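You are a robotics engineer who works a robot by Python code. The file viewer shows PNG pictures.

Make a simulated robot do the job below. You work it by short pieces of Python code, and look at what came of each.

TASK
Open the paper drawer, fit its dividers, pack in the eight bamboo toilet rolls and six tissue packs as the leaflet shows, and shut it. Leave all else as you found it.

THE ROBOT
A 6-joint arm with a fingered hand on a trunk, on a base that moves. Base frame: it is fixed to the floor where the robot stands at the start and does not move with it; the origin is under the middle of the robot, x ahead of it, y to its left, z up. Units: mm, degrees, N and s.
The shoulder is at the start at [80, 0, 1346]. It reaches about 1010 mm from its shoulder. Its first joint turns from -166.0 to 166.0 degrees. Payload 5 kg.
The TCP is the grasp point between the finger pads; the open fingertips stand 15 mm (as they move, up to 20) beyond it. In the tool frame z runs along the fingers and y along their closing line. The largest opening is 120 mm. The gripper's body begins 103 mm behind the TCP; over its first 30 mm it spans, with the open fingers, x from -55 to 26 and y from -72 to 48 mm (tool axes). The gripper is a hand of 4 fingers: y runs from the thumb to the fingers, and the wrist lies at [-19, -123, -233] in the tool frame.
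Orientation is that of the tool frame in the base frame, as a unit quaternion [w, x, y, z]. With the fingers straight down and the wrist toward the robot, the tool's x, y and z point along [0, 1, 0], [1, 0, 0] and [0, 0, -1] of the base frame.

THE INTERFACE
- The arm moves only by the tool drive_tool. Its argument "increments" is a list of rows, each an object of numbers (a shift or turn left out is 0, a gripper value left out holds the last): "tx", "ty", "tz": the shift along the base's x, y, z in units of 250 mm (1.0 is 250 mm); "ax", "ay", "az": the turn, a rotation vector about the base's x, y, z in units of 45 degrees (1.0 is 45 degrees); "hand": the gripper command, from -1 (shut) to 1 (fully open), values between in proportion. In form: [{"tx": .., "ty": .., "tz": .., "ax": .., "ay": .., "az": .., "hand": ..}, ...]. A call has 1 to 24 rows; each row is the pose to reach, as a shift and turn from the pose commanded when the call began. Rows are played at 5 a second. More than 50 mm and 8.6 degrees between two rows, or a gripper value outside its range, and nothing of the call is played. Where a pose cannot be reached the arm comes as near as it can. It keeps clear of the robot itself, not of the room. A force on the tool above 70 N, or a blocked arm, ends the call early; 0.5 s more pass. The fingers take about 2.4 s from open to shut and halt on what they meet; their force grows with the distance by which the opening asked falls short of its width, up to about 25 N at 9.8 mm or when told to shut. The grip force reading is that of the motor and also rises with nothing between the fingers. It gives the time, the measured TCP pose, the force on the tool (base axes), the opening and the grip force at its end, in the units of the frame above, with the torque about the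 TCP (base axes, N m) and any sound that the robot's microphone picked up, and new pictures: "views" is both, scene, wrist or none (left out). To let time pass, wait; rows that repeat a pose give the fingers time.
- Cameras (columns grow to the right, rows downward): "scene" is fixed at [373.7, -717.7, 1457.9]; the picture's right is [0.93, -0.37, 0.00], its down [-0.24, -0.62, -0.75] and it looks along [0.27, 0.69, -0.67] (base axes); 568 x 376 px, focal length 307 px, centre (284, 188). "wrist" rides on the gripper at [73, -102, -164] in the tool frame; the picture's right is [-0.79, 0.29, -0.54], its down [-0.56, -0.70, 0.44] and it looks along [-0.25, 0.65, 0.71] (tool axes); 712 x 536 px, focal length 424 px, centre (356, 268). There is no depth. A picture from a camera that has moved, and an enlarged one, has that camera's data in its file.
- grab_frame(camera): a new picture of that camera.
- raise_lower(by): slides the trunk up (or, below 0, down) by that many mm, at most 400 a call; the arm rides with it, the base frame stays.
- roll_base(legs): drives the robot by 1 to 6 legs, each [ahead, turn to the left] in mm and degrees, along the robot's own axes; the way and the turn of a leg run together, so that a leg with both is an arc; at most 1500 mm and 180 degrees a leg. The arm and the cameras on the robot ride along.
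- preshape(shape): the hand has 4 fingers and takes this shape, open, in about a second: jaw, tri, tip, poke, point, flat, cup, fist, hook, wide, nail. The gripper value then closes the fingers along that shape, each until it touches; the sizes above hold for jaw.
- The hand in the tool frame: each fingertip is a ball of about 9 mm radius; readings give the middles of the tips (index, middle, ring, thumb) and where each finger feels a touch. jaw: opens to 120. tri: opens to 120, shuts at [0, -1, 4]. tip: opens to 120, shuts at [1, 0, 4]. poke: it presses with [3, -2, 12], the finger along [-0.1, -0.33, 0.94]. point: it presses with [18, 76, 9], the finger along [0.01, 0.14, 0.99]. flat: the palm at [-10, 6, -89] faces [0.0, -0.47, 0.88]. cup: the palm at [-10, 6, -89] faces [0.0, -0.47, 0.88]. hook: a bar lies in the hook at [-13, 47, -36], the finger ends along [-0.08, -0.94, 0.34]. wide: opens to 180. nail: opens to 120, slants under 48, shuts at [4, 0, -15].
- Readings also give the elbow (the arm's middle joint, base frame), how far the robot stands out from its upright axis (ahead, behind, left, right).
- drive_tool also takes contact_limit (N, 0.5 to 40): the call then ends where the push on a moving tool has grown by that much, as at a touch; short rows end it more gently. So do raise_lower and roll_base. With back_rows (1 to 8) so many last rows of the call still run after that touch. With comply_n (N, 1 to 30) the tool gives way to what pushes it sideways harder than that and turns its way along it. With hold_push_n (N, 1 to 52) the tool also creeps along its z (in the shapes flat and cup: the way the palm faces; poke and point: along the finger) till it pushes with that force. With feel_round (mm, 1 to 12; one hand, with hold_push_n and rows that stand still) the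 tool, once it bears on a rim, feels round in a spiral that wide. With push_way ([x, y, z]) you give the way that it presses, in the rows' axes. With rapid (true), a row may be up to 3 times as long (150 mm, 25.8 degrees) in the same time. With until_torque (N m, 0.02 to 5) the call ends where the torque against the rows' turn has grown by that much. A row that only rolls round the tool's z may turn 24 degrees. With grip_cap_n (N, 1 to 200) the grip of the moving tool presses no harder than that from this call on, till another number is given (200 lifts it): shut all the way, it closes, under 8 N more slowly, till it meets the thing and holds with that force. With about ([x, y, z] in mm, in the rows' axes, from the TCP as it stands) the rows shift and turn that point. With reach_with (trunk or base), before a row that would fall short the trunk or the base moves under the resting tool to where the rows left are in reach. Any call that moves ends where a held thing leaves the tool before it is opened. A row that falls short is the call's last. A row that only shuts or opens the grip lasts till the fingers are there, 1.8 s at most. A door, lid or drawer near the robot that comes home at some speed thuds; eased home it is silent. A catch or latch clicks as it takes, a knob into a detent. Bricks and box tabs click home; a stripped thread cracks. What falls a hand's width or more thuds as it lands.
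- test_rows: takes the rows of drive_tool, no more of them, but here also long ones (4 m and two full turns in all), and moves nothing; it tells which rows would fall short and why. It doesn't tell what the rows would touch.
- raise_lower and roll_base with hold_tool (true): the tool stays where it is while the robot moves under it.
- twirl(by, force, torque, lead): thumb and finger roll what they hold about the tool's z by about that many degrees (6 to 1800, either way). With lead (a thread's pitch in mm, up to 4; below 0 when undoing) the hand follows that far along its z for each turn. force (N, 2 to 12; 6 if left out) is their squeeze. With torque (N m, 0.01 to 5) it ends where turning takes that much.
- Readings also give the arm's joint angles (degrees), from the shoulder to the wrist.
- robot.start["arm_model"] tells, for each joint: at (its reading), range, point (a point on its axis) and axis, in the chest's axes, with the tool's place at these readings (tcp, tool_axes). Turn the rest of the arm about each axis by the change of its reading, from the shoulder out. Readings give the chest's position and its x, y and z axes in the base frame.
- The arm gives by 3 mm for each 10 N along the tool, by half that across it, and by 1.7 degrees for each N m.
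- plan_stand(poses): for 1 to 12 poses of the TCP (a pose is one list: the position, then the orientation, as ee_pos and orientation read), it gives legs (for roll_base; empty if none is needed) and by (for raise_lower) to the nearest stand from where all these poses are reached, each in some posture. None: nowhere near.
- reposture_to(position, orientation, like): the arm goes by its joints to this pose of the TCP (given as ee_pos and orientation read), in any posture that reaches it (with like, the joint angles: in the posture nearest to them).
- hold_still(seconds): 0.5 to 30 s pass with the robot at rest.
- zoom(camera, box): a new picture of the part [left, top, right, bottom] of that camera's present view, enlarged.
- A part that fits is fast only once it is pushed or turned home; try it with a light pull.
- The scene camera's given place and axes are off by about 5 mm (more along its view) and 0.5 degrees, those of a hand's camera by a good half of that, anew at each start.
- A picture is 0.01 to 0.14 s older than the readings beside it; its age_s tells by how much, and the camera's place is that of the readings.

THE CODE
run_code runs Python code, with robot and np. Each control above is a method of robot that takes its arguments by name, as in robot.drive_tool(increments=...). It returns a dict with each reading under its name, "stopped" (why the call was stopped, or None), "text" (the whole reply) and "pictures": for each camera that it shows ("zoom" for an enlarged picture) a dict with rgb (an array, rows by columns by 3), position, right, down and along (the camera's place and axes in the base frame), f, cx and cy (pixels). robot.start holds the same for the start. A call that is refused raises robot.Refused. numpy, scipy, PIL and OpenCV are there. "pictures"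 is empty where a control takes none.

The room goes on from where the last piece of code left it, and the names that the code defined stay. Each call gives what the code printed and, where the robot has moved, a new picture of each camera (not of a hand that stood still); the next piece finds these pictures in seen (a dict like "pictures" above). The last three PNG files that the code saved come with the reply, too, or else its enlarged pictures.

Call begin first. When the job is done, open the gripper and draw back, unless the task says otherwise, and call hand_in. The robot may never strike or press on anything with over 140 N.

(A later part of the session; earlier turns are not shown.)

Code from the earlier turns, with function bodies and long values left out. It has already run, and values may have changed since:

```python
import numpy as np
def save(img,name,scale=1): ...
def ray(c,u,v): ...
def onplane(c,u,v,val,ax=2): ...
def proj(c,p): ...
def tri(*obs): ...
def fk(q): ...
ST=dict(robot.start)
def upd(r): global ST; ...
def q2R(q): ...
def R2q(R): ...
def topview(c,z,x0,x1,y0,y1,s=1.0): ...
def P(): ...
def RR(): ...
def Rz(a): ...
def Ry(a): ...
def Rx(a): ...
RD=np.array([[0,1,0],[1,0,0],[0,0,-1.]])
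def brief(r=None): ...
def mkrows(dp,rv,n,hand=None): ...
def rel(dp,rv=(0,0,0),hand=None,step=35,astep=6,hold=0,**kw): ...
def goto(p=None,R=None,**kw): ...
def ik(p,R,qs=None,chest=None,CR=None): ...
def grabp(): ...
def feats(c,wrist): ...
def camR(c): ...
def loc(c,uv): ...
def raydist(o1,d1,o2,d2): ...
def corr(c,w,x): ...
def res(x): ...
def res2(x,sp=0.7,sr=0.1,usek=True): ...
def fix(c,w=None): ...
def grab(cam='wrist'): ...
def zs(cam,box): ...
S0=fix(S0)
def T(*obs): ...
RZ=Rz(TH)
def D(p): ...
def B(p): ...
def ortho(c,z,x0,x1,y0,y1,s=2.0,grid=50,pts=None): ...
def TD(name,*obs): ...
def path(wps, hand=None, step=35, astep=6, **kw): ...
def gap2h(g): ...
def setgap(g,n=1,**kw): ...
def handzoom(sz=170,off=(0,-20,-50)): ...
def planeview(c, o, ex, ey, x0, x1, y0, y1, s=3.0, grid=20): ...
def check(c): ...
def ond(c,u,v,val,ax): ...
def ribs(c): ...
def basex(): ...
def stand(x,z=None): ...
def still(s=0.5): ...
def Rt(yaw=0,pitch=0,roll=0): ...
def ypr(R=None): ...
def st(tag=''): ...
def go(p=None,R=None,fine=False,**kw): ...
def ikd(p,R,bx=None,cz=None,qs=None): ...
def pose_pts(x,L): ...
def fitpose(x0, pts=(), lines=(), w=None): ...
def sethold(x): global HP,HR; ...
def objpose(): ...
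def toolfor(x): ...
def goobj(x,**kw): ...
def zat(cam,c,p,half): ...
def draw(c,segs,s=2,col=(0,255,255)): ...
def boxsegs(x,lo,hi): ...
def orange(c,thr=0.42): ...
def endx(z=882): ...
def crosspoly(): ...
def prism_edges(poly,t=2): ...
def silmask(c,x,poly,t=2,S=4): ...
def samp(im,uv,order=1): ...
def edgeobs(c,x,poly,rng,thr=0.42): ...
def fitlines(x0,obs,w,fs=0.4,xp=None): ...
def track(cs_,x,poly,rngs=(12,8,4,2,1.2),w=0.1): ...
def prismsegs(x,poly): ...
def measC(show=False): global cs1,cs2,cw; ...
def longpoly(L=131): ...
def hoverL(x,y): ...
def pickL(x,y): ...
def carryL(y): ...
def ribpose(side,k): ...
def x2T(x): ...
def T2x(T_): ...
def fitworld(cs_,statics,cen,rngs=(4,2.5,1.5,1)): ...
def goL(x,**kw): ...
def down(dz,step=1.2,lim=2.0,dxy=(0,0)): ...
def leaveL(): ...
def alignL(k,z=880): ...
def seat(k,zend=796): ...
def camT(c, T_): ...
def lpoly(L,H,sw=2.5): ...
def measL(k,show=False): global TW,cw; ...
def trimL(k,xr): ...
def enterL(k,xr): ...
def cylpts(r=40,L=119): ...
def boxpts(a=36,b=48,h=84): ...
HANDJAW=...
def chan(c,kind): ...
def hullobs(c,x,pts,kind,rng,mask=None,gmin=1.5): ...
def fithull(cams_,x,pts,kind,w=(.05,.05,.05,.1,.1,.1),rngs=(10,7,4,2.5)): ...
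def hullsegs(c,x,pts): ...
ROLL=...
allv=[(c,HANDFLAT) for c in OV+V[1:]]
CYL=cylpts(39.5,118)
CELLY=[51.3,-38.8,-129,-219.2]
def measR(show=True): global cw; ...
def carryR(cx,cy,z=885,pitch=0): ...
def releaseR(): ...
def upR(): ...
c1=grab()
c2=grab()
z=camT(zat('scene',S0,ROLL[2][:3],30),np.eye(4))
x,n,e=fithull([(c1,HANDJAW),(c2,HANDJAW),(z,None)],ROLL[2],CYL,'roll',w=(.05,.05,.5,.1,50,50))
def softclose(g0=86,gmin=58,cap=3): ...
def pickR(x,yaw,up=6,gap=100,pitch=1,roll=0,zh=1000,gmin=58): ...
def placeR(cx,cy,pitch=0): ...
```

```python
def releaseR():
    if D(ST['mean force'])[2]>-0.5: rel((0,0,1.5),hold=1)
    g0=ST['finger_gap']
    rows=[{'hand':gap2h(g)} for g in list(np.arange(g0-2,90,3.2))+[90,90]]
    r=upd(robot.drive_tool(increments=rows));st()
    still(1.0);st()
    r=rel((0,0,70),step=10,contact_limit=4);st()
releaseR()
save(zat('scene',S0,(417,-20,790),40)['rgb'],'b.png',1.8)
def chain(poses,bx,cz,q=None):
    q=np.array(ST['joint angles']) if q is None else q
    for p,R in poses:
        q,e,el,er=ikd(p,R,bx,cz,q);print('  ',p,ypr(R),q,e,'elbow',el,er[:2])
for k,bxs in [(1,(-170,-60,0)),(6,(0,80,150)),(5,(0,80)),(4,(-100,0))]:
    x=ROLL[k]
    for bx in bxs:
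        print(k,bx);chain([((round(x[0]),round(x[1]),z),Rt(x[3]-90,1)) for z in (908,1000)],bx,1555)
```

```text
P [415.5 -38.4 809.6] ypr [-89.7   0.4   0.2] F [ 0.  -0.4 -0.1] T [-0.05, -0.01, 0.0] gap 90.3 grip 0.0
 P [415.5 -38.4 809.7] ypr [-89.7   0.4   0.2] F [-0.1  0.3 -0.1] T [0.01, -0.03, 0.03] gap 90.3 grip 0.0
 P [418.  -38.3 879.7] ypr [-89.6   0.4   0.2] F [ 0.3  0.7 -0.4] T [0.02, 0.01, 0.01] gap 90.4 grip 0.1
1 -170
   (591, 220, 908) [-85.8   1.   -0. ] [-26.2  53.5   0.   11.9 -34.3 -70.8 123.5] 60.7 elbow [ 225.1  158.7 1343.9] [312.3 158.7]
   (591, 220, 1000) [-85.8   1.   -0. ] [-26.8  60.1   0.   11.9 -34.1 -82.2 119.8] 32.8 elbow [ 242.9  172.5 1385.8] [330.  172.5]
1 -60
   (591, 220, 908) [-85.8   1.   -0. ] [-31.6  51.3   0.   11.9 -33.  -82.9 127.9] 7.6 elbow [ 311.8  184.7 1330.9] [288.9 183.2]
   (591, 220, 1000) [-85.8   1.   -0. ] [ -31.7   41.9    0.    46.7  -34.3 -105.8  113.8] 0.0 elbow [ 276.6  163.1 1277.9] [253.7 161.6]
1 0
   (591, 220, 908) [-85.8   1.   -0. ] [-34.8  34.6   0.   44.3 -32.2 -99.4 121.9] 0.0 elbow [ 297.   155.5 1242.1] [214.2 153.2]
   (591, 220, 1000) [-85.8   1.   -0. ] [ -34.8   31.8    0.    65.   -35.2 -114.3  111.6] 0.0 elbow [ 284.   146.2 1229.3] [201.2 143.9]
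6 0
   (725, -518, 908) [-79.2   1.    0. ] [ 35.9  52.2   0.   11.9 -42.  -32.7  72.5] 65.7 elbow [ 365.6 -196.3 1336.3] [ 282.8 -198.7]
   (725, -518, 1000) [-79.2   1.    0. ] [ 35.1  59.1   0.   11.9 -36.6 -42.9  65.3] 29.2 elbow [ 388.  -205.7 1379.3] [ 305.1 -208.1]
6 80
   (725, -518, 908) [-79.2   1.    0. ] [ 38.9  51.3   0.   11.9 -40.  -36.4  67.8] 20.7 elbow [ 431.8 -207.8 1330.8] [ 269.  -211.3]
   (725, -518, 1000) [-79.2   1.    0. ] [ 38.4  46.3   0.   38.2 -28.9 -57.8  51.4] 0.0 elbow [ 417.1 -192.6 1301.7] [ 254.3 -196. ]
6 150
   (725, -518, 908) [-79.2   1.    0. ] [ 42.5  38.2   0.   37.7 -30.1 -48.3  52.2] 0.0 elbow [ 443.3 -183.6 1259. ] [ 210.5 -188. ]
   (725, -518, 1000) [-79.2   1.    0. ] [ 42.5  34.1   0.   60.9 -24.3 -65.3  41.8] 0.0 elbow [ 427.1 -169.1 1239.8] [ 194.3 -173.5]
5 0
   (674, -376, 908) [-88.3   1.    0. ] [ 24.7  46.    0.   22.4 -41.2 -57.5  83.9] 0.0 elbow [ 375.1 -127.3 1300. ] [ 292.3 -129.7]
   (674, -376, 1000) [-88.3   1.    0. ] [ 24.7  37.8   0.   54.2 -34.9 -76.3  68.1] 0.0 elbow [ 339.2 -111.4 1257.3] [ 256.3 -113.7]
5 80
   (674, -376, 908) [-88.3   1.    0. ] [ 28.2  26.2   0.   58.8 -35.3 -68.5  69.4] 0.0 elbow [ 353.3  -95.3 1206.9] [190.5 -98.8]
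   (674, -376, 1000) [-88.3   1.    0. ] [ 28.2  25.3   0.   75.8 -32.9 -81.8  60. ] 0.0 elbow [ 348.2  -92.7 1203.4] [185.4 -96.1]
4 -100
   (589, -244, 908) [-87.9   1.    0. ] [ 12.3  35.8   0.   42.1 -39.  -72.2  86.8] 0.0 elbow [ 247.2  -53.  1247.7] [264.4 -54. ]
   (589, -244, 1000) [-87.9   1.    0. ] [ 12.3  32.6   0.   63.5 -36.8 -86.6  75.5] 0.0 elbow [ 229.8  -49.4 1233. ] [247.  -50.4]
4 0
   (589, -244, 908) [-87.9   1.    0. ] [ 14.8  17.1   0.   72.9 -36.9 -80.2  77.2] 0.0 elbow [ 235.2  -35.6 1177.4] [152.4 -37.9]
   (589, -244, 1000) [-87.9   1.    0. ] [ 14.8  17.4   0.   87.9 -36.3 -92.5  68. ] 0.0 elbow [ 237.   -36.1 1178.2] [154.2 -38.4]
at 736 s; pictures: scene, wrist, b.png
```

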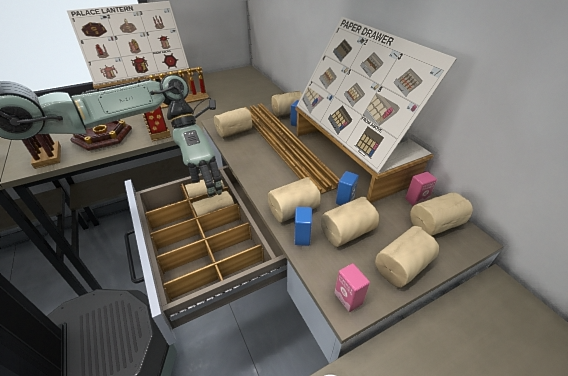

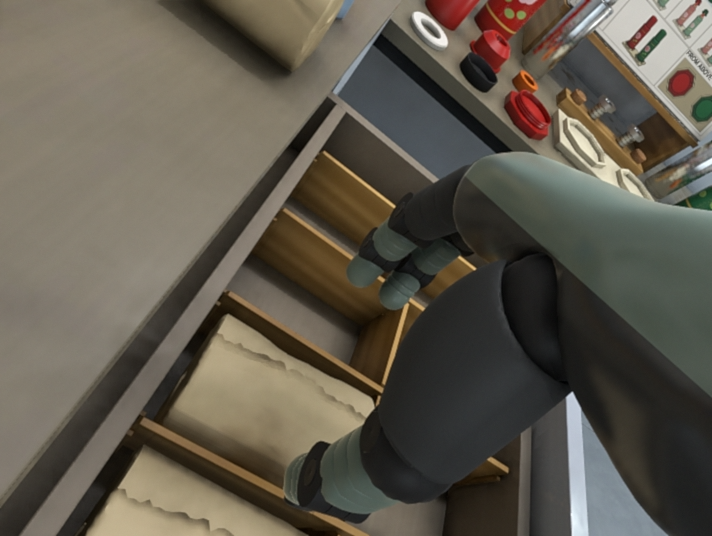

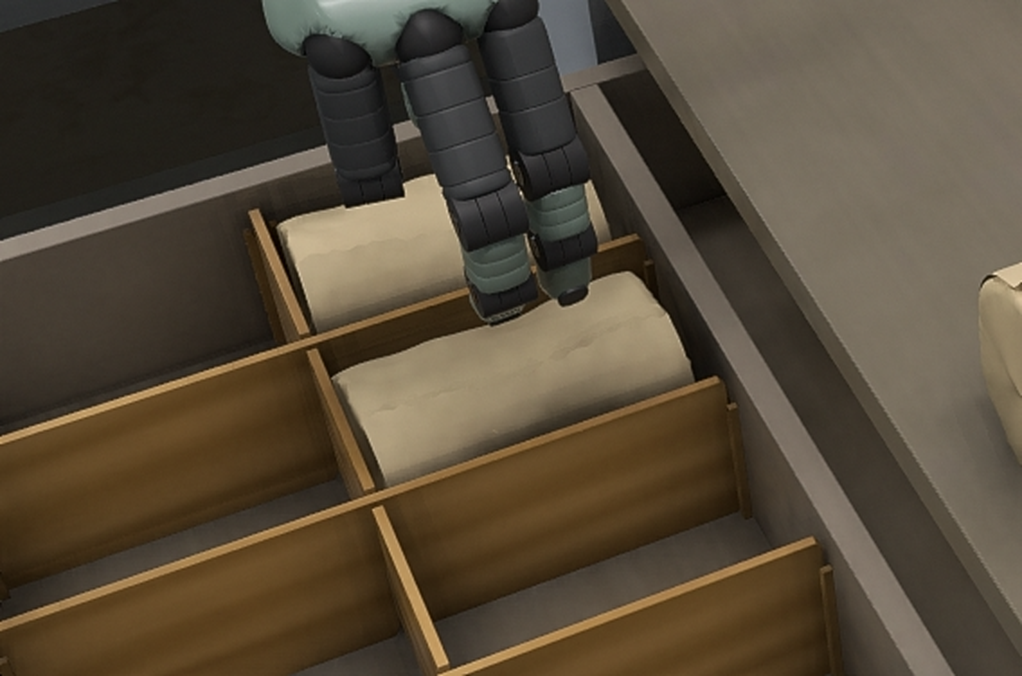

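```python
def carryR(cx,cy,z=885,pitch=0,zl=945):
    p=D(P())
    go((p[0],p[1],max(p[2],zl)),None,step=8)
    if basex()>-140: stand(-160)
    p=D(P())
    if p[0]>440: go((430,p[1],p[2]),None,step=15)
    goobj([cx-10,cy,925,0,0,pitch],step=15,astep=4)
    goobj([cx,cy,z,0,0,pitch],step=8);still();st()
def placeR(cx,cy,pitch=0,zl=945):
    carryR(cx,cy,856,pitch,zl)
    assert ST['grip_force']>1.5 and D(ST['mean force'])[2]<-0.7
    p,R=toolfor(np.array([cx,cy,856,0,0,pitch]))
    go(p,R,fine=True)
    r=rel((0,0,810.5+(5.5 if pitch else 0)-D(P())[2]),step=3,contact_limit=2);still();st()
    save(zat('scene',S0,(cx,cy,800),40)['rgb'],'b.png',1.8)
go((400,0,980),Rt(-80,1),hand=gap2h(100))
stand(-20,1555)
print(pickR(ROLL[1],ROLL[1][3]-90,up=8,zh=980))
save(handzoom(90,(0,0,0))['rgb'],'b.png',1.5)
```

```text
P [591.5 220.3 912.1] ypr [-86.    1.2   0.1] F [-0.1 -0.2 -0.5] T [-0.01, 0.01, -0.02] gap 100.1 grip 0.0
closed at cmd 62 P [591.3 220.1 911.8] ypr [-86.    1.2   0.1] F [-0.2  0.1 -0.1] T [-0.05, 0.03, -0.04] gap 65.7 grip 3.0
    [41.9, 42.0, -8.6, -42.4]
lifted P [592.1 220.  921.3] ypr [-86.    1.2   0.1] F [-0.1 -0.1 -1.2] T [0.02, -0.0, 0.01] gap 65.1 grip 3.2
True
at 760 s; pictures: scene, wrist, b.png
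```

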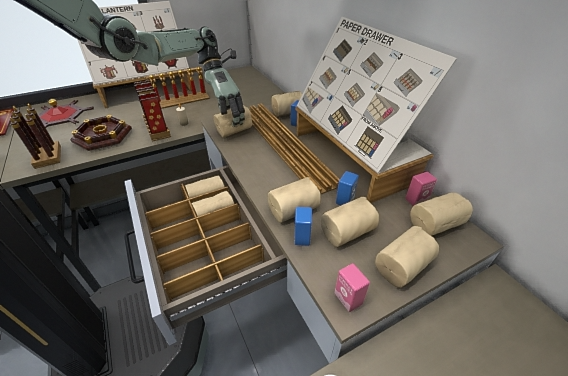

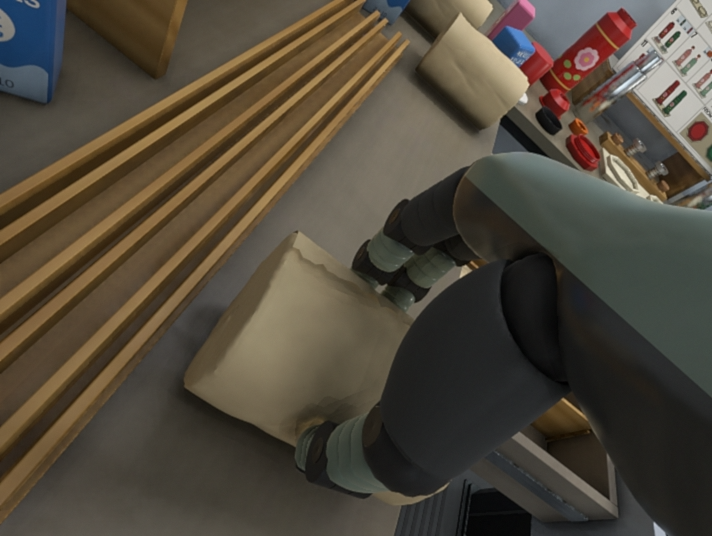

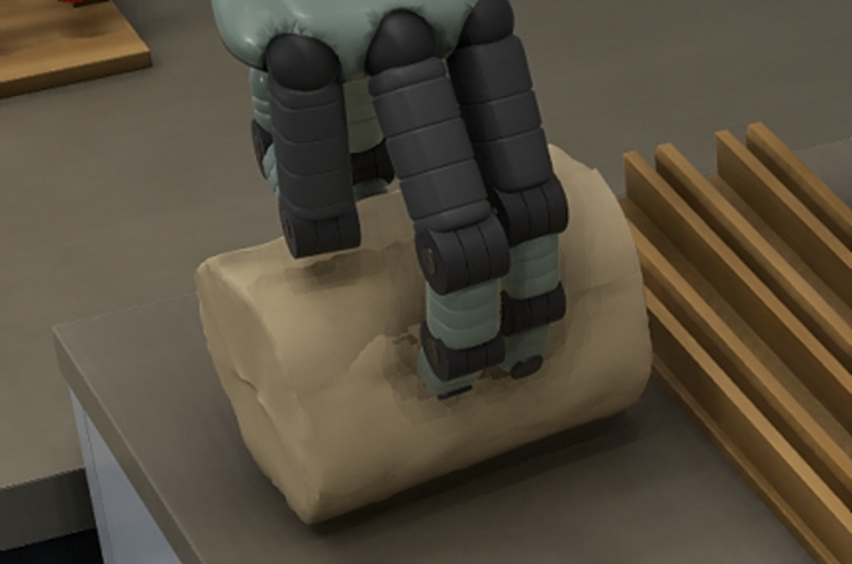

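```python
placeR(416,CELLY[2])
```

```text
P [ 416.9 -128.2  870.1] ypr [-90.3   1.1   0.1] F [-0.  -0.  -1.1] T [0.02, -0.0, 0.01] gap 64.9 grip 3.4
 P [ 416.1 -128.1  811.9] ypr [-90.3   1.4   0.3] F [-0.1  0.  -1.1] T [0.03, -0.04, -0.01] gap 64.6 grip 2.9
at 781 s; pictures: scene, wrist, b.png
```

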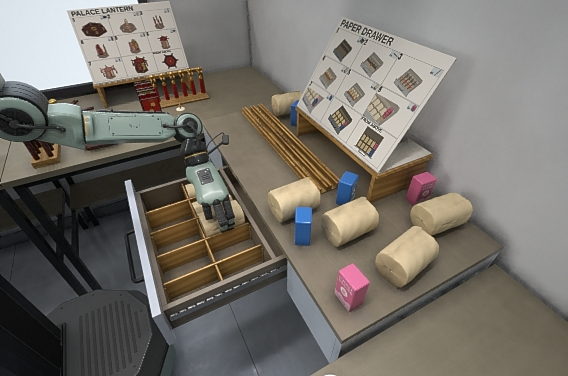

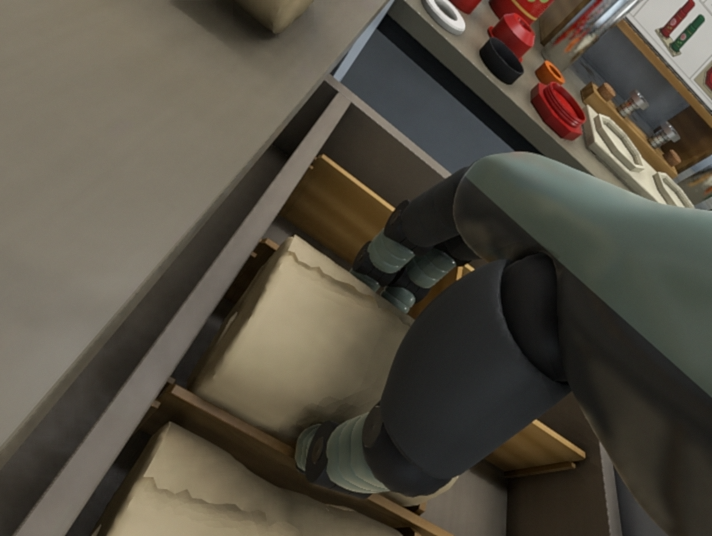

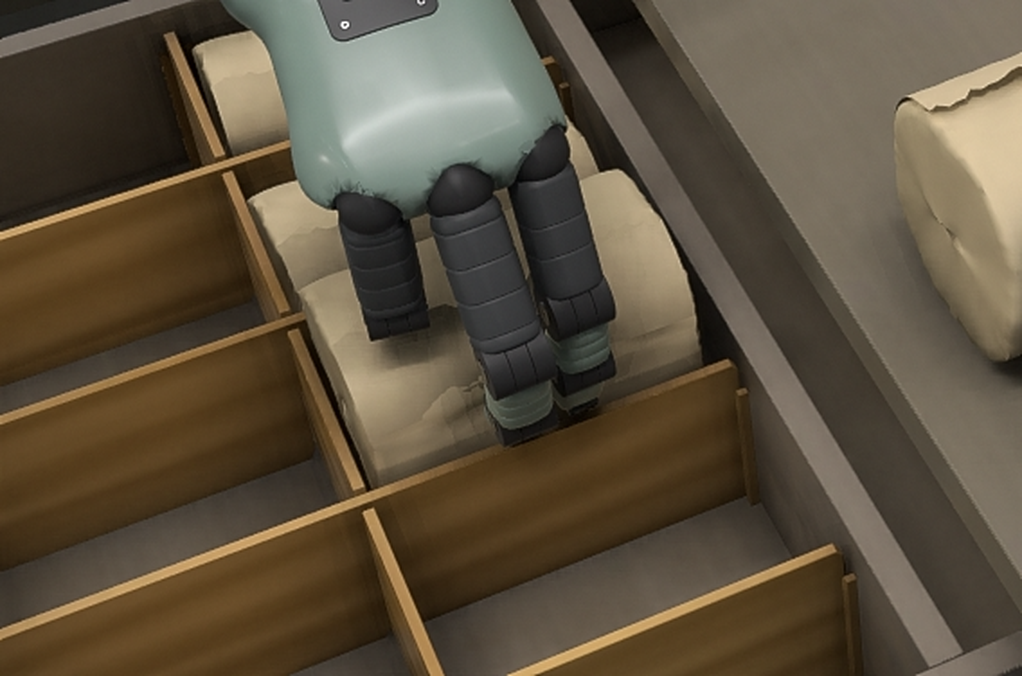

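```python
releaseR()
go((400,-150,1010),Rt(-88,1),hand=gap2h(96))
stand(30,1555)
print(pickR(ROLL[5],ROLL[5][3]-90,up=8,zh=1005,gap=96))
save(handzoom(90,(0,0,0))['rgb'],'b.png',1.5)
```

```text
P [ 415.9 -128.2  812.1] ypr [-90.3   1.4   0.3] F [-0.   0.1 -0.2] T [-0.01, -0.03, 0.04] gap 92.2 grip 0.1
 P [ 415.9 -128.2  812.2] ypr [-90.3   1.4   0.3] F [-0.2  0.2  0.1] T [0.03, 0.05, 0.03] gap 92.3 grip 0.0
 P [ 415.2 -128.5  880.9] ypr [-90.3   1.4   0.3] F [-0.5 -0.   0.5] T [-0.01, 0.01, 0.0] gap 92.3 grip 0.0
 P [ 674.4 -377.   909.8] ypr [-88.2   0.7  -0.3] F [-1.  -0.6  0.5] T [0.01, 0.01, -0.01] gap 98.9 grip 0.0
closed at cmd 62 P [ 674.1 -376.9  909.6] ypr [-88.2   0.7  -0.3] F [ 0.1 -0.1  0. ] T [0.0, 0.01, -0.02] gap 68.3 grip 2.6
    [42.8, 42.2, -7.5, -44.5]
lifted P [ 674.1 -376.4  920. ] ypr [-88.2   0.7  -0.3] F [-0.  -0.1 -1.1] T [0.01, -0.03, 0.02] gap 68.3 grip 3.4
True
at 813 s; pictures: scene, wrist, b.png
```

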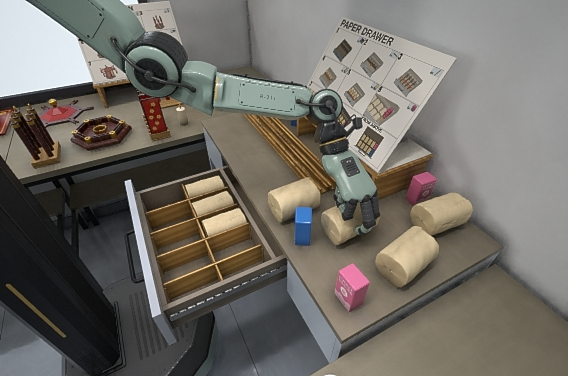

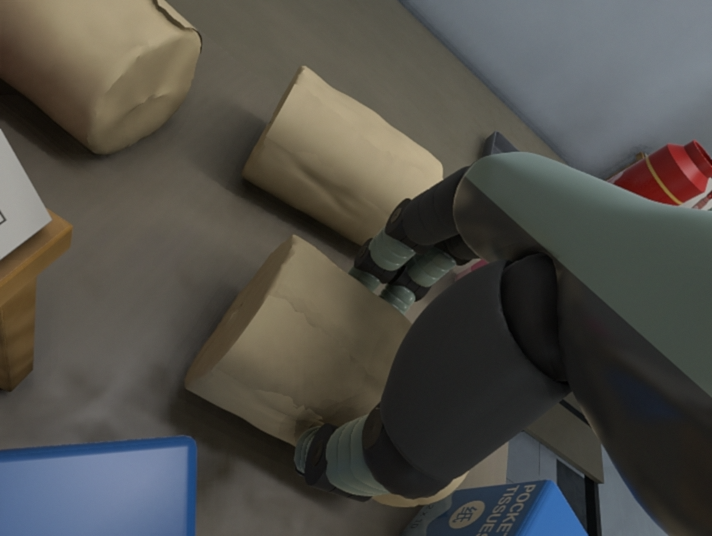

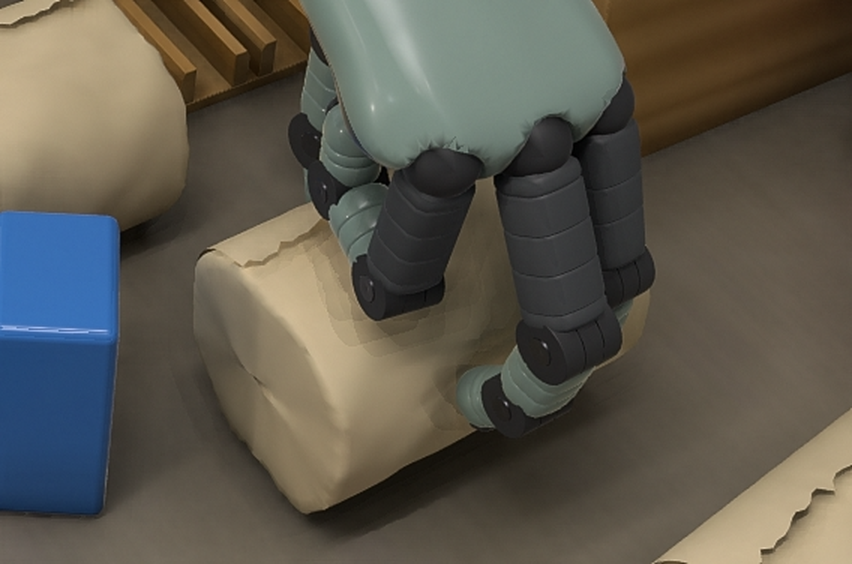

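```python
placeR(416,CELLY[3],zl=1018)
```

```text
P [ 416.4 -220.6  867.9] ypr [-89.8   0.3  -0.1] F [-0.1  0.  -1.4] T [0.0, 0.03, 0.0] gap 67.0 grip 2.8
 P [ 414.8 -220.3  810.4] ypr [-89.8   0.7  -0.5] F [-0.4 -0.  -0.8] T [0.05, 0.02, -0.02] gap 66.3 grip 3.1
at 833 s; pictures: scene, wrist, b.png
```

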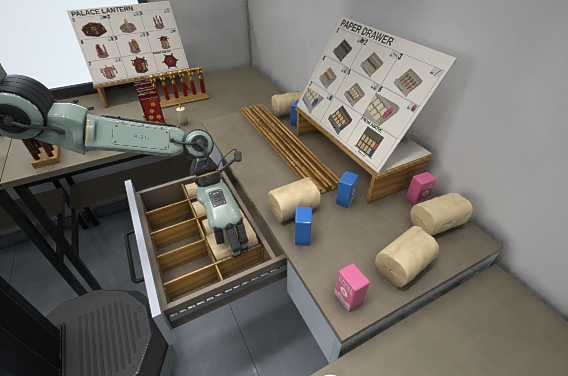

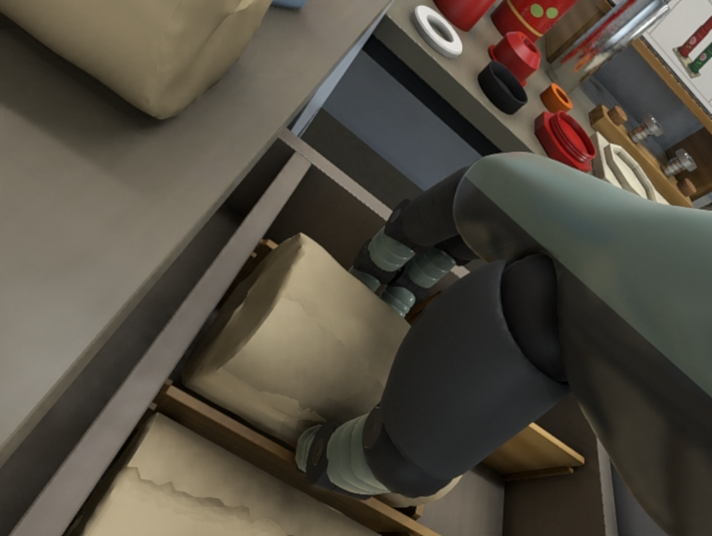

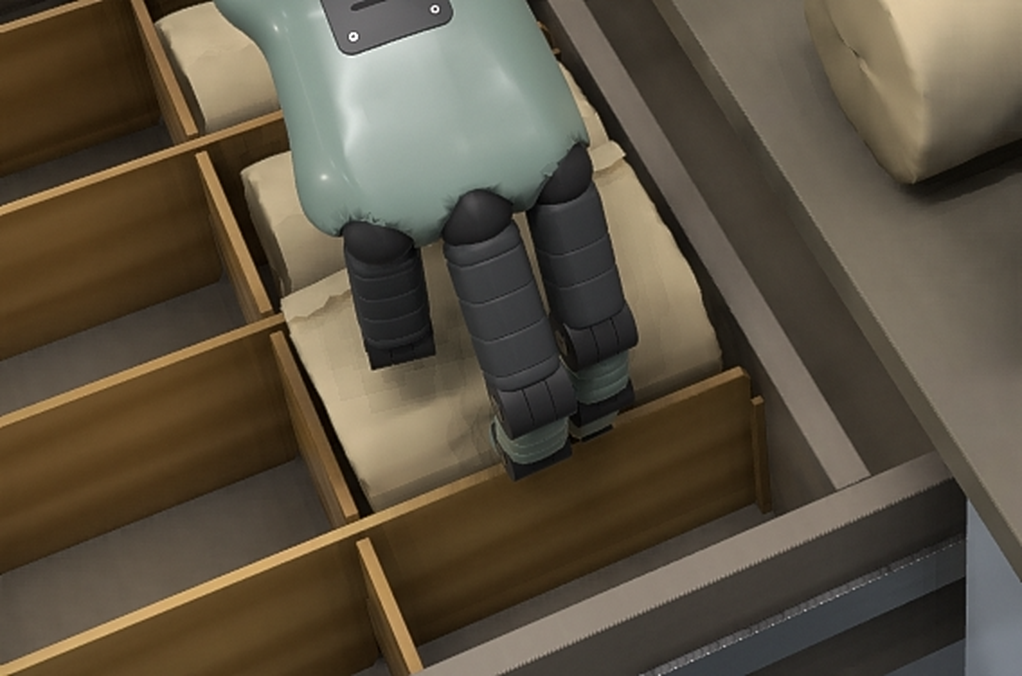

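```python
releaseR()
go((400,-250,1010),Rt(-80,1),hand=gap2h(100))
save(zat('scene',S0,(417,-120,790),60)['rgb'],'a.png',1.8)
stand(100,1555)
upd(robot.raise_lower(by=-45,hold_tool=True))
print(pickR(ROLL[6],ROLL[6][3]-90,up=6,zh=1005,gap=100))
save(handzoom(90,(0,0,0))['rgb'],'b.png',1.5)
```

```text
P [ 414.8 -220.3  810.7] ypr [-89.8   0.8  -0.4] F [-0.2  0.1 -0.2] T [-0.03, -0.05, -0.01] gap 92.0 grip 0.1
 P [ 414.8 -220.3  810.7] ypr [-89.8   0.8  -0.4] F [-0.6  0.  -0.3] T [-0.03, 0.01, 0.02] gap 92.0 grip 0.2
 P [ 414.3 -220.4  880. ] ypr [-89.9   0.8  -0.3] F [-0.6  0.5 -0.3] T [0.01, 0.01, -0.02] gap 92.0 grip 0.1
 P [ 724.9 -516.4  904.9] ypr [-79.1   0.9  -0.1] F [0.6 0.4 0.5] T [-0.0, -0.01, 0.0] gap 102.5 grip 0.0
closed at cmd 66 P [ 725.  -516.5  905.3] ypr [-79.1   0.9  -0. ] F [ 0.5 -0.5  0.2] T [0.01, -0.0, 0.01] gap 69.1 grip 2.9
    [43.4, 43.4, -6.5, -44.5]
lifted P [ 725.  -516.9  917. ] ypr [-79.1   0.9  -0. ] F [-0.1  0.1 -1.2] T [-0.02, 0.0, -0.04] gap 68.9 grip 2.9
True
at 865 s; pictures: scene, wrist, a.png, b.png
```

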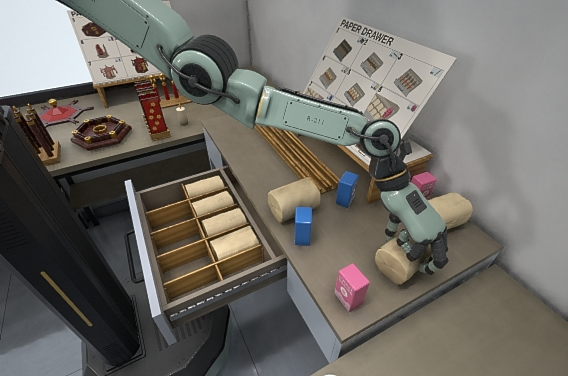

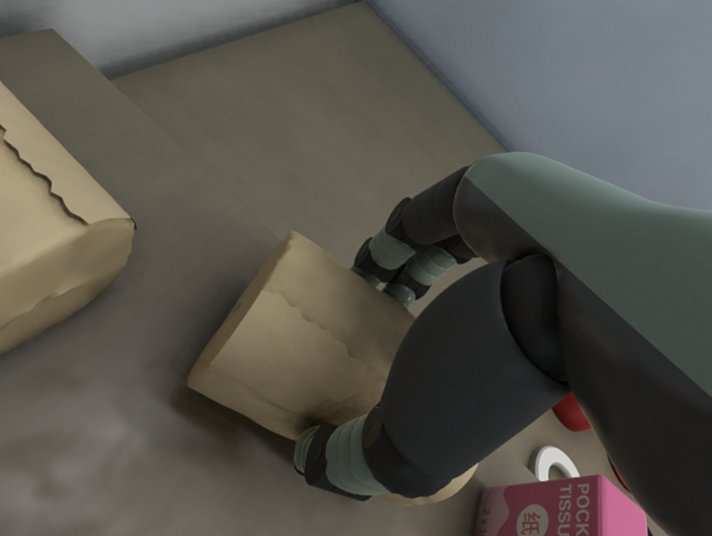

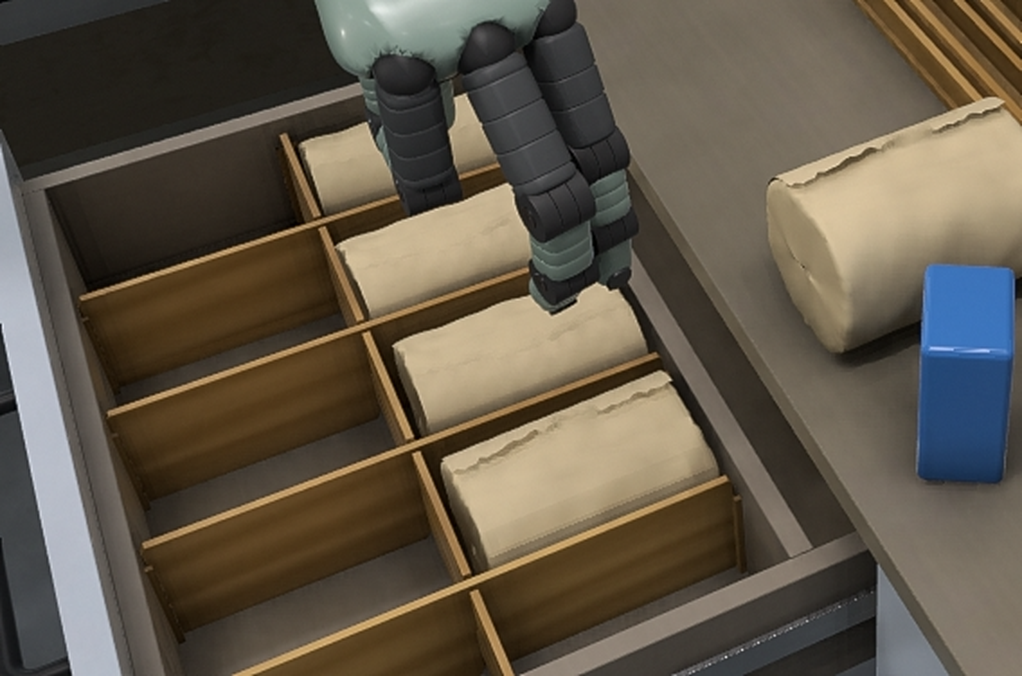

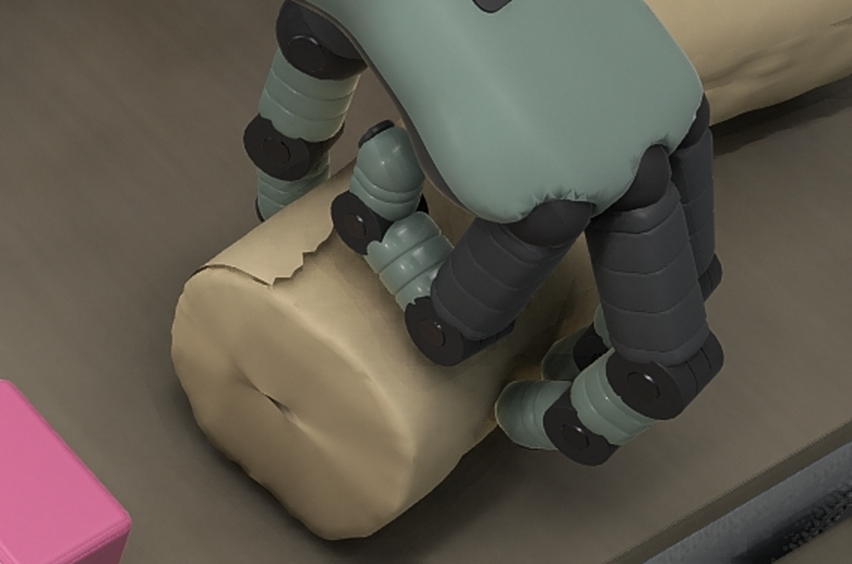

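```python
def carryR(cx,cy,z=885,pitch=0,zl=945):
    p=D(P())
    go((p[0],p[1],max(p[2],zl)),None,step=8)
    if p[1]<-400: go((p[0]-40,-380,max(p[2],zl)),None,step=15)
    if basex()>-190: stand(-210)
    if ST['chest position'][2]<1535: upd(robot.raise_lower(by=float(1552-ST['chest position'][2]),hold_tool=True))
    p=D(P())
    if p[0]>440: go((430,p[1],p[2]),None,step=15)
    goobj([cx+10,cy,915,0,0,pitch],step=15,astep=4)
    goobj([cx,cy,z,0,0,pitch],step=8);still();st()
placeR(285.5,CELLY[3],zl=1018)
```

```text
P [ 289.  -220.4  864.4] ypr [-89.9   0.9  -0. ] F [ 0.4  0.1 -1. ] T [-0.01, 0.01, 0.04] gap 68.4 grip 3.2
 P [ 285.8 -218.9  810.1] ypr [-90.    0.7  -0.2] F [0.  0.  0.3] T [0.07, -0.02, 0.0] gap 67.6 grip 3.3
at 887 s; pictures: scene, wrist, b.png
```

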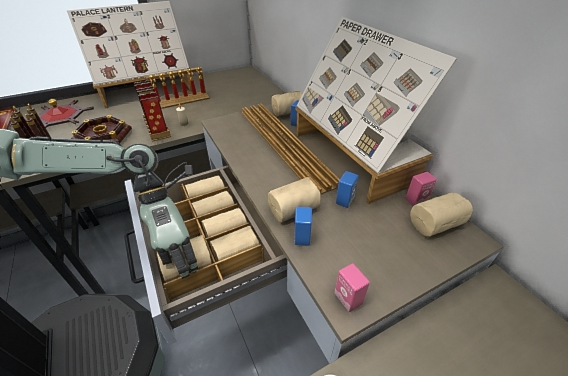

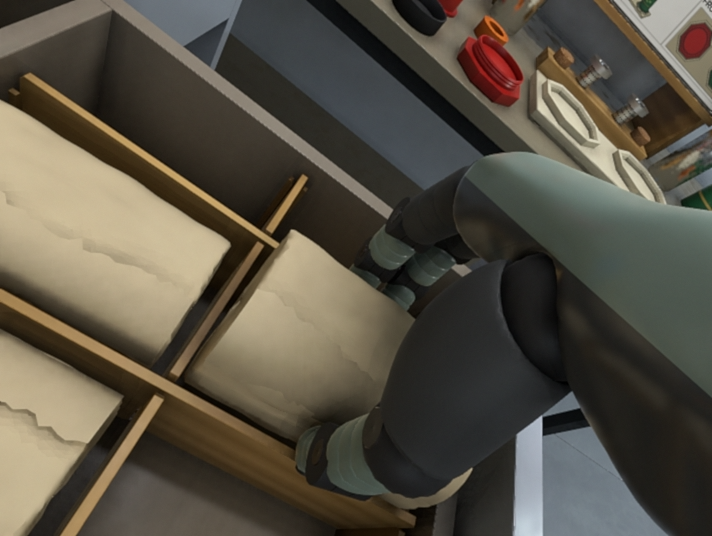

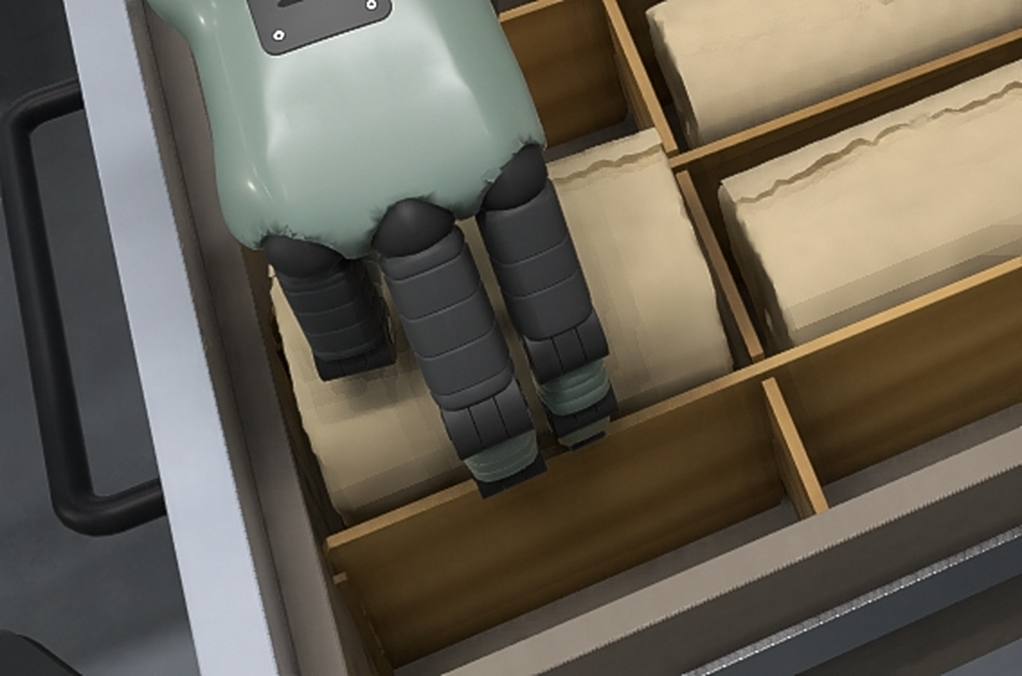

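```python
releaseR()
go((330,-220,1000),Rt(-45,0),hand=1)
go((420,-280,1080),Rt(0,0))
stand(-120)
r=upd(robot.preshape(shape='wide'));print(r['fingertips'],r['finger_gap'])
goto((480,-330,1153),Rz(-15)@Rx(-35)@RD,hand=1);st()
def setw(g,n=2,**kw): return upd(robot.drive_tool(increments=[{'hand':float(g/90-1)}]*n,**kw))
ims=[]
for g in (150,135,120,110):
    r=setw(g);print(g,r['finger_gap'],r['fingertips'])
    c=handzoom(150);R=RR();ims.append(planeview(c,P()-14*R[:,0],R[:,1],R[:,2],-130,120,-170,30,2.6))
save(np.vstack([np.hstack(ims[:2]),np.hstack(ims[2:])]),'b.png')
```

```text
P [ 285.4 -218.   811.9] ypr [-90.    0.9  -0.2] F [ 0.1 -0.  -0.5] T [0.03, -0.03, -0.04] gap 92.1 grip 0.1
 P [ 285.4 -218.   811.9] ypr [-90.    0.9  -0.2] F [-0.1 -0.1 -0. ] T [0.02, -0.0, -0.03] gap 92.0 grip 0.1
 P [ 285.4 -218.7  881.7] ypr [-90.    0.8  -0.2] F [-0.1  0.3 -0.5] T [-0.01, -0.01, -0.02] gap 92.0 grip 0.1
[[8.3, 97.8, -18.4], [-13.3, 96.0, -16.1], [-36.5, 90.2, -17.2], [0.2, -100.2, -18.3]] 178.0
 P [ 442.3 -380.1 1153. ] ypr [-21.1  -0.  -35.2] F [-0.6 -0.4  0. ] T [-0.0, -0.01, 0.03] gap 180.3 grip 0.2
150 149.0 [[7.9, 82.1, -5.8], [-14.2, 84.0, -4.6], [-36.5, 83.7, -9.8], [0.0, -85.0, -7.2]]
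135 134.5 [[7.3, 77.3, -0.2], [-14.0, 76.6, 1.4], [-36.1, 76.7, -3.9], [0.0, -77.2, -1.6]]
120 116.3 [[6.3, 67.4, 3.9], [-14.0, 69.7, 5.0], [-34.8, 70.1, -0.2], [-0.3, -68.8, 2.0]]
110 110.4 [[7.8, 62.7, 4.9], [-14.0, 64.3, 5.5], [-34.5, 65.3, -0.2], [0.3, -64.4, 3.6]]
at 909 s; pictures: scene, wrist, b.png
```

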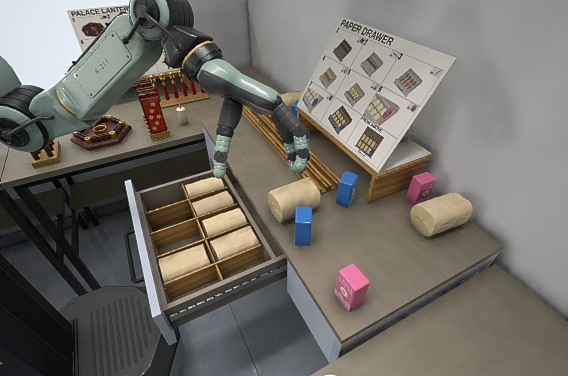

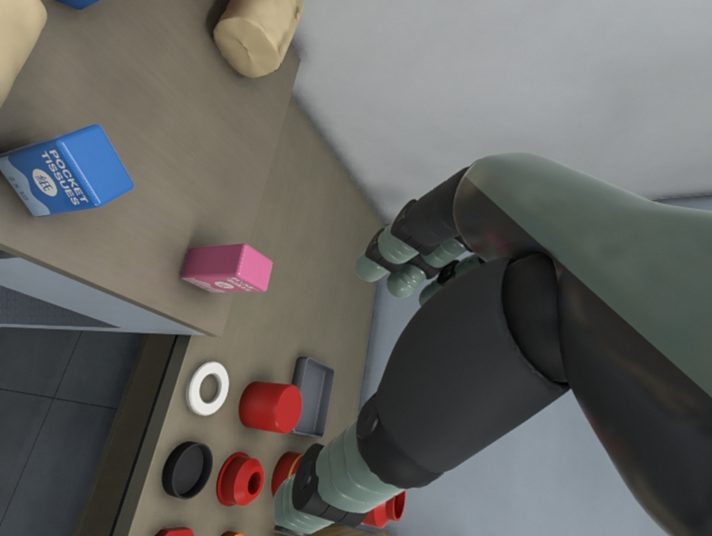

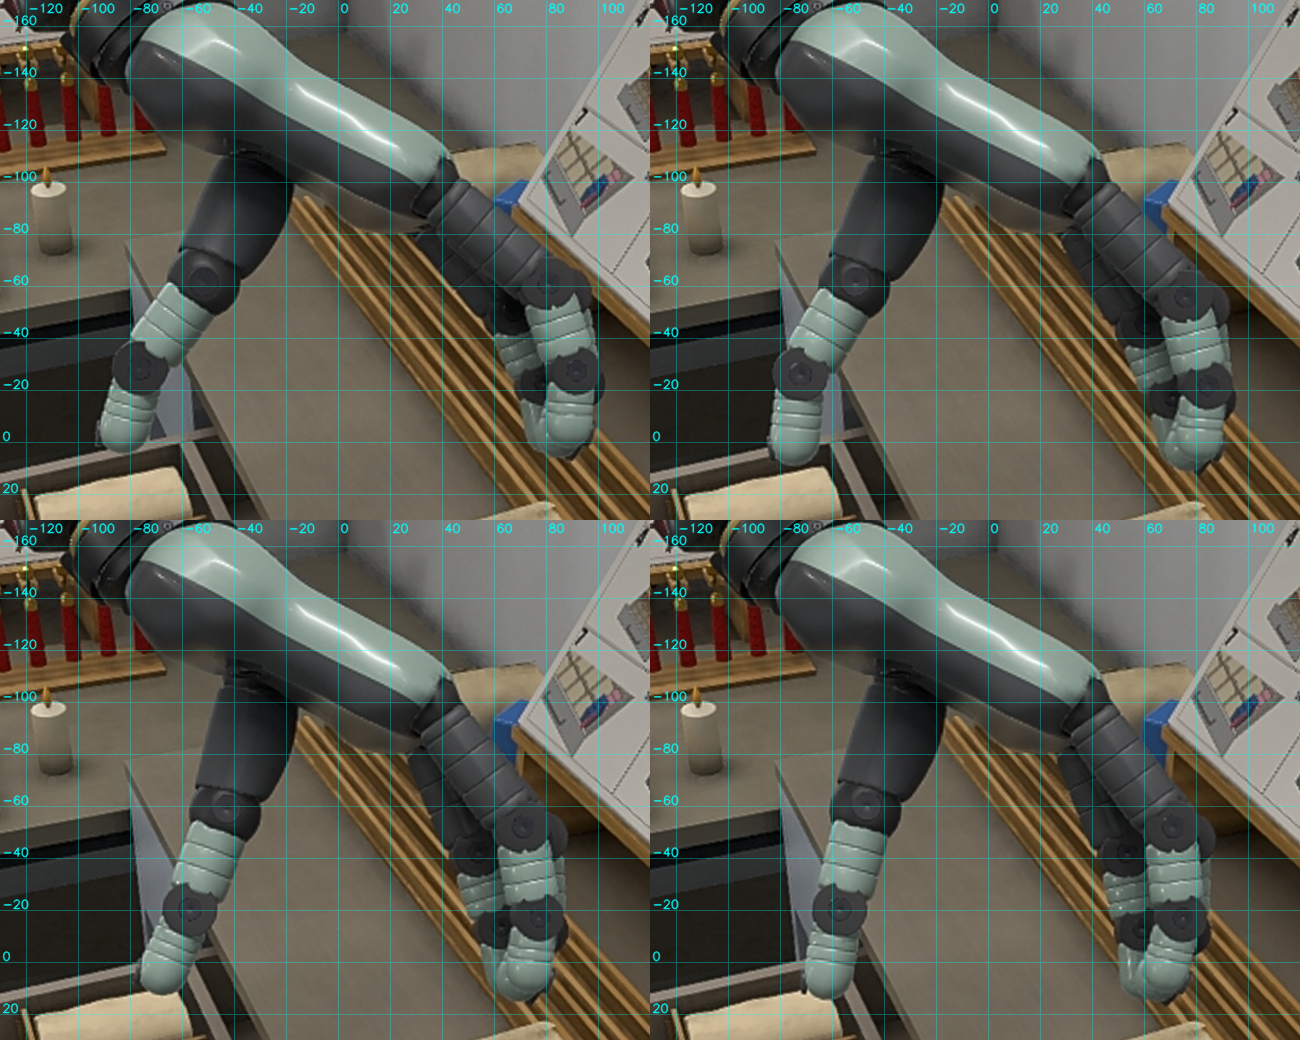

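```python
def boxd(p,lo,hi): return np.linalg.norm(np.maximum(np.maximum(np.array(lo)-p,p-np.array(hi)),0))
LA=np.array([789,0,972.]);LB=np.array([929,0,1236.])
def obsd(p):
    t=np.clip(((p-LA)*[1,0,1])@(LB-LA)/np.sum((LB-LA)**2),0,1);q=LA+t*(LB-LA);q[1]=np.clip(p[1],-324,100)
    return {'leaf':np.linalg.norm(p-q),'shelf':boxd(p,(782,-327,858),(990,101,971)),'wall':992-p[0]}
def handballs(g):
    h=g/2
    o=[('thumb',(0,-h-9,3),9),('thumb',(0,-0.45*g-19,-21),10),('thumb',(0,-min(48,38+.2*g),-62),13),('thumb',(0,-35,-95),20)]
    for x_ in (11,-12): o+=[('fing',(x_,h+9,5),9),('fing',(x_,0.43*g+26,-11),11),('fing',(x_,0.27*g+45,-43),12),('fing',(x_,36,-98),12)]
    o+=[('ring',(-36,42,-46),12),('ring',(-35,10,-46),11),('ring',(-36,36,-100),13)]
    o+=[('palm',(x_,y_,z_),24) for x_ in (5,-36) for y_,z_ in((20,-104),(-20,-122),(-55,-145))]
    o+=[('flange',(-19,-81,-177),45),('cam',(73,-102,-164),35),('wrist',(-19,-123,-233),60)]
    return o
def clear(p,R,g,bx=None,cz=None,q=None,extra={}):
    q,e,el,er=ikd(p,R,bx,cz,q);Rd=RZ.T@R;balls=[(n,np.array(p)+Rd@np.array(c),r) for n,c,r in handballs(g)]
    w=balls[-1][1];balls+=[('fore',el+(w-el)*t,55) for t in np.linspace(0,1,8)]
    res={}
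    for n,c,r in balls:
        d=obsd(c)
        for k,x in extra.items(): d[k]=boxd(np.linalg.inv(x2T(x))[:3]@np.r_[c,1],(-18,-24,-42),(18,24,42))
        for k,v in d.items():
            if v-r<res.get(k,(1e9,))[0]: res[k]=(round(v-r),n)
    print(np.round(p),ypr(R),q,e,{k:v for k,v in res.items() if v[0]<60});return q
# packs: local x = short side, y = long side
PK={'bF':[558,-318,901,-33],'pF':[563,-512,901,2],'bM':[735,-262,901,-57],'pR':[914,-353,901,90],'pL':[923,151,901,76],'bL':[832,162,901,-55]}
PB=boxpts()
for k,x in PK.items():
    x,n,e=fithull(allv,np.r_[x,0,0],PB,'blue' if k[0]=='b' else 'pink',w=(.05,.05,.05,.1,50,50),rngs=(6,4,2.5));PK[k]=x;print(k,x,n,e)
qa=np.array([-15,40,0,40,20,-60,-100.]);qb=np.array([30,50,0,30,-30,-50,80.])
print('R8')
for pitch,roll in [(-12,0),(-12,-15),(-12,15),(-20,0)]:
    for z in (908,1000): clear((845,260,z),Rt(84.5,pitch,roll),90,150,1450,qa,{k:PK[k] for k in('bL','pL')})
print('R7')
for pitch,roll in [(-15,15),(-15,-15),(-20,15),(-20,25),(-15,25)]:
    for z in (908,1000): clear((893,-460,z),Rt(-95.5,pitch,roll),96,150,1380,qb,{k:PK[k] for k in('pR',)})
```

```text
bF [ 560.4 -320.8  905.3  -25.4   -0.    -0. ] 55 0.57
pF [ 565.8 -525.6  903.6    3.2    0.     0. ] 172 0.42
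bM [ 731.6 -267.1  896.6  -49.4    0.    -0. ] 210 1.5
pR [ 916.1 -362.4  903.3   87.6   -0.    -0. ] 72 0.61
pL [922.  149.6 902.3  74.    0.   -0. ] 112 0.4
bL [830.9 161.8 903.3 -55.7   0.   -0. ] 214 0.6
R8
[845 260 908] [ 84.5 -12.    0. ] [-15.7  44.5   0.   47.8  23.3 -83.1 -69.2] 0.0 {'leaf': (31, 'wrist'), 'bL': (6, 'thumb')}
[ 845  260 1000] [ 84.5 -12.    0. ] [-15.7  45.5   0.   61.3  23.3 -96.4 -63.4] 0.0 {'leaf': (53, 'wrist'), 'bL': (56, 'thumb')}
[845 260 908] [ 84.5 -12.  -15. ] [-17.8  33.4   0.   67.6  18.3 -79.2 -72.5] 0.0 {'bL': (8, 'thumb')}
[ 845  260 1000] [ 84.5 -12.  -15. ] [-17.8  36.3   0.   78.2  17.9 -92.  -68.3] 0.0 {'bL': (56, 'thumb')}
[845 260 908] [ 84.5 -12.   15. ] [-13.8  61.4   0.   11.9  28.9 -75.5 -71.4] 11.7 {'leaf': (15, 'fore'), 'wall': (16, 'wrist'), 'bL': (6, 'thumb'), 'pL': (57, 'thumb')}
[ 845  260 1000] [ 84.5 -12.   15. ] [-13.7  58.7   0.   32.5  28.3 -93.9 -62.5] 0.0 {'leaf': (19, 'wrist'), 'wall': (16, 'wrist'), 'bL': (56, 'thumb')}
[845 260 908] [ 84.5 -20.    0. ] [-18.5  47.9   0.   42.4  15.5 -83.3 -66.2] 0.0 {'bL': (9, 'thumb')}
[ 845  260 1000] [ 84.5 -20.    0. ] [-18.5  48.4   0.   56.9  15.5 -97.7 -62.2] 0.0 {}
R7
[ 893 -460  908] [-95.5 -15.   15. ] [ 34.3  60.4   0.   25.9 -15.2 -65.2  72.3] 0.0 {'leaf': (28, 'wrist'), 'wall': (31, 'cam'), 'pR': (15, 'thumb')}
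[ 893 -460 1000] [-95.5 -15.   15. ] [ 34.3  59.4   0.   43.6 -14.  -81.3  68. ] 0.0 {'leaf': (53, 'cam'), 'wall': (31, 'cam')}
[ 893 -460  908] [-95.5 -15.  -15. ] [ 30.9  68.4   0.   11.9 -26.  -69.8  64.7] 60.5 {'leaf': (-3, 'fore'), 'wall': (-54, 'cam'), 'pR': (16, 'thumb')}
[ 893 -460 1000] [-95.5 -15.  -15. ] [ 30.7  75.2   0.   11.9 -25.6 -78.5  61.4] 47.6 {'leaf': (16, 'fore'), 'wall': (-54, 'cam')}
[ 893 -460  908] [-95.5 -20.   15. ] [ 35.8  67.3   0.   11.9 -10.7 -59.7  71.4] 2.1 {'leaf': (47, 'wrist'), 'wall': (33, 'cam'), 'pR': (17, 'thumb')}
[ 893 -460 1000] [-95.5 -20.   15. ] [ 35.8  62.5   0.   37.8  -9.3 -80.9  67.4] 0.0 {'wall': (33, 'cam')}
[ 893 -460  908] [-95.5 -20.   25. ] [ 37.   51.8   0.   41.8  -6.3 -66.6  72.5] 0.0 {'leaf': (56, 'wrist'), 'pR': (17, 'thumb')}
[ 893 -460 1000] [-95.5 -20.   25. ] [ 37.   53.3   0.   54.2  -5.8 -80.4  71. ] 0.0 {}
[ 893 -460  908] [-95.5 -15.   25. ] [ 35.5  49.2   0.   46.1 -11.2 -66.   73.8] 0.0 {'leaf': (40, 'wrist'), 'pR': (15, 'thumb')}
[ 893 -460 1000] [-95.5 -15.   25. ] [ 35.5  51.1   0.   57.8 -10.4 -79.4  71.2] 0.0 {'leaf': (50, 'cam')}
at 909 s; pictures: none, as the robot has not moved
```

```python
go((430,-200,1080),Rt(-30,0))
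upd(robot.preshape(shape='tri'))
go((430,-200,1020),Rt(-88,1),hand=gap2h(92))
stand(-60,1555)
x=ROLL[4];R=Rt(x[3]-90,1);p=np.array([619,x[1]+1.1+1,911.])
go((p[0],p[1],1005),R);go(p+[0,0,50],R,step=15,fine=True)
r=go(p,R,step=4,contact_limit=2.2);st();assert not r['stopped']
softclose()
save(handzoom(90,(0,0,0))['rgb'],'b.png',1.5)
rel((0,0,4),step=2);still();st()
rel(B((0,90,0)),step=5,contact_limit=3);still();st()
```

```text
P [ 619.  -242.5  911.3] ypr [-87.8   0.9  -0.3] F [ 0.8 -0.3  0.2] T [-0.01, -0.01, 0.0] gap 90.8 grip 0.0
closed at cmd 62 P [ 618.6 -243.7  911.3] ypr [-87.6   0.9  -0.3] F [-0.4  0.1  0. ] T [-0.01, 0.0, 0.0] gap 64.9 grip 2.9
    [39.9, 42.0, -6.7, -42.9]
 P [ 618.5 -241.9  915.1] ypr [-87.6   0.9  -0.3] F [ 0.1 -0.5 -1.1] T [0.01, 0.01, -0.02] gap 64.9 grip 2.6
 P [ 619.5 -152.8  914.9] ypr [-87.6   1.   -0.3] F [-0.4 -0.  -1.1] T [-0.02, -0.01, 0.01] gap 64.9 grip 3.1
at 941 s; pictures: scene, wrist, b.png
```

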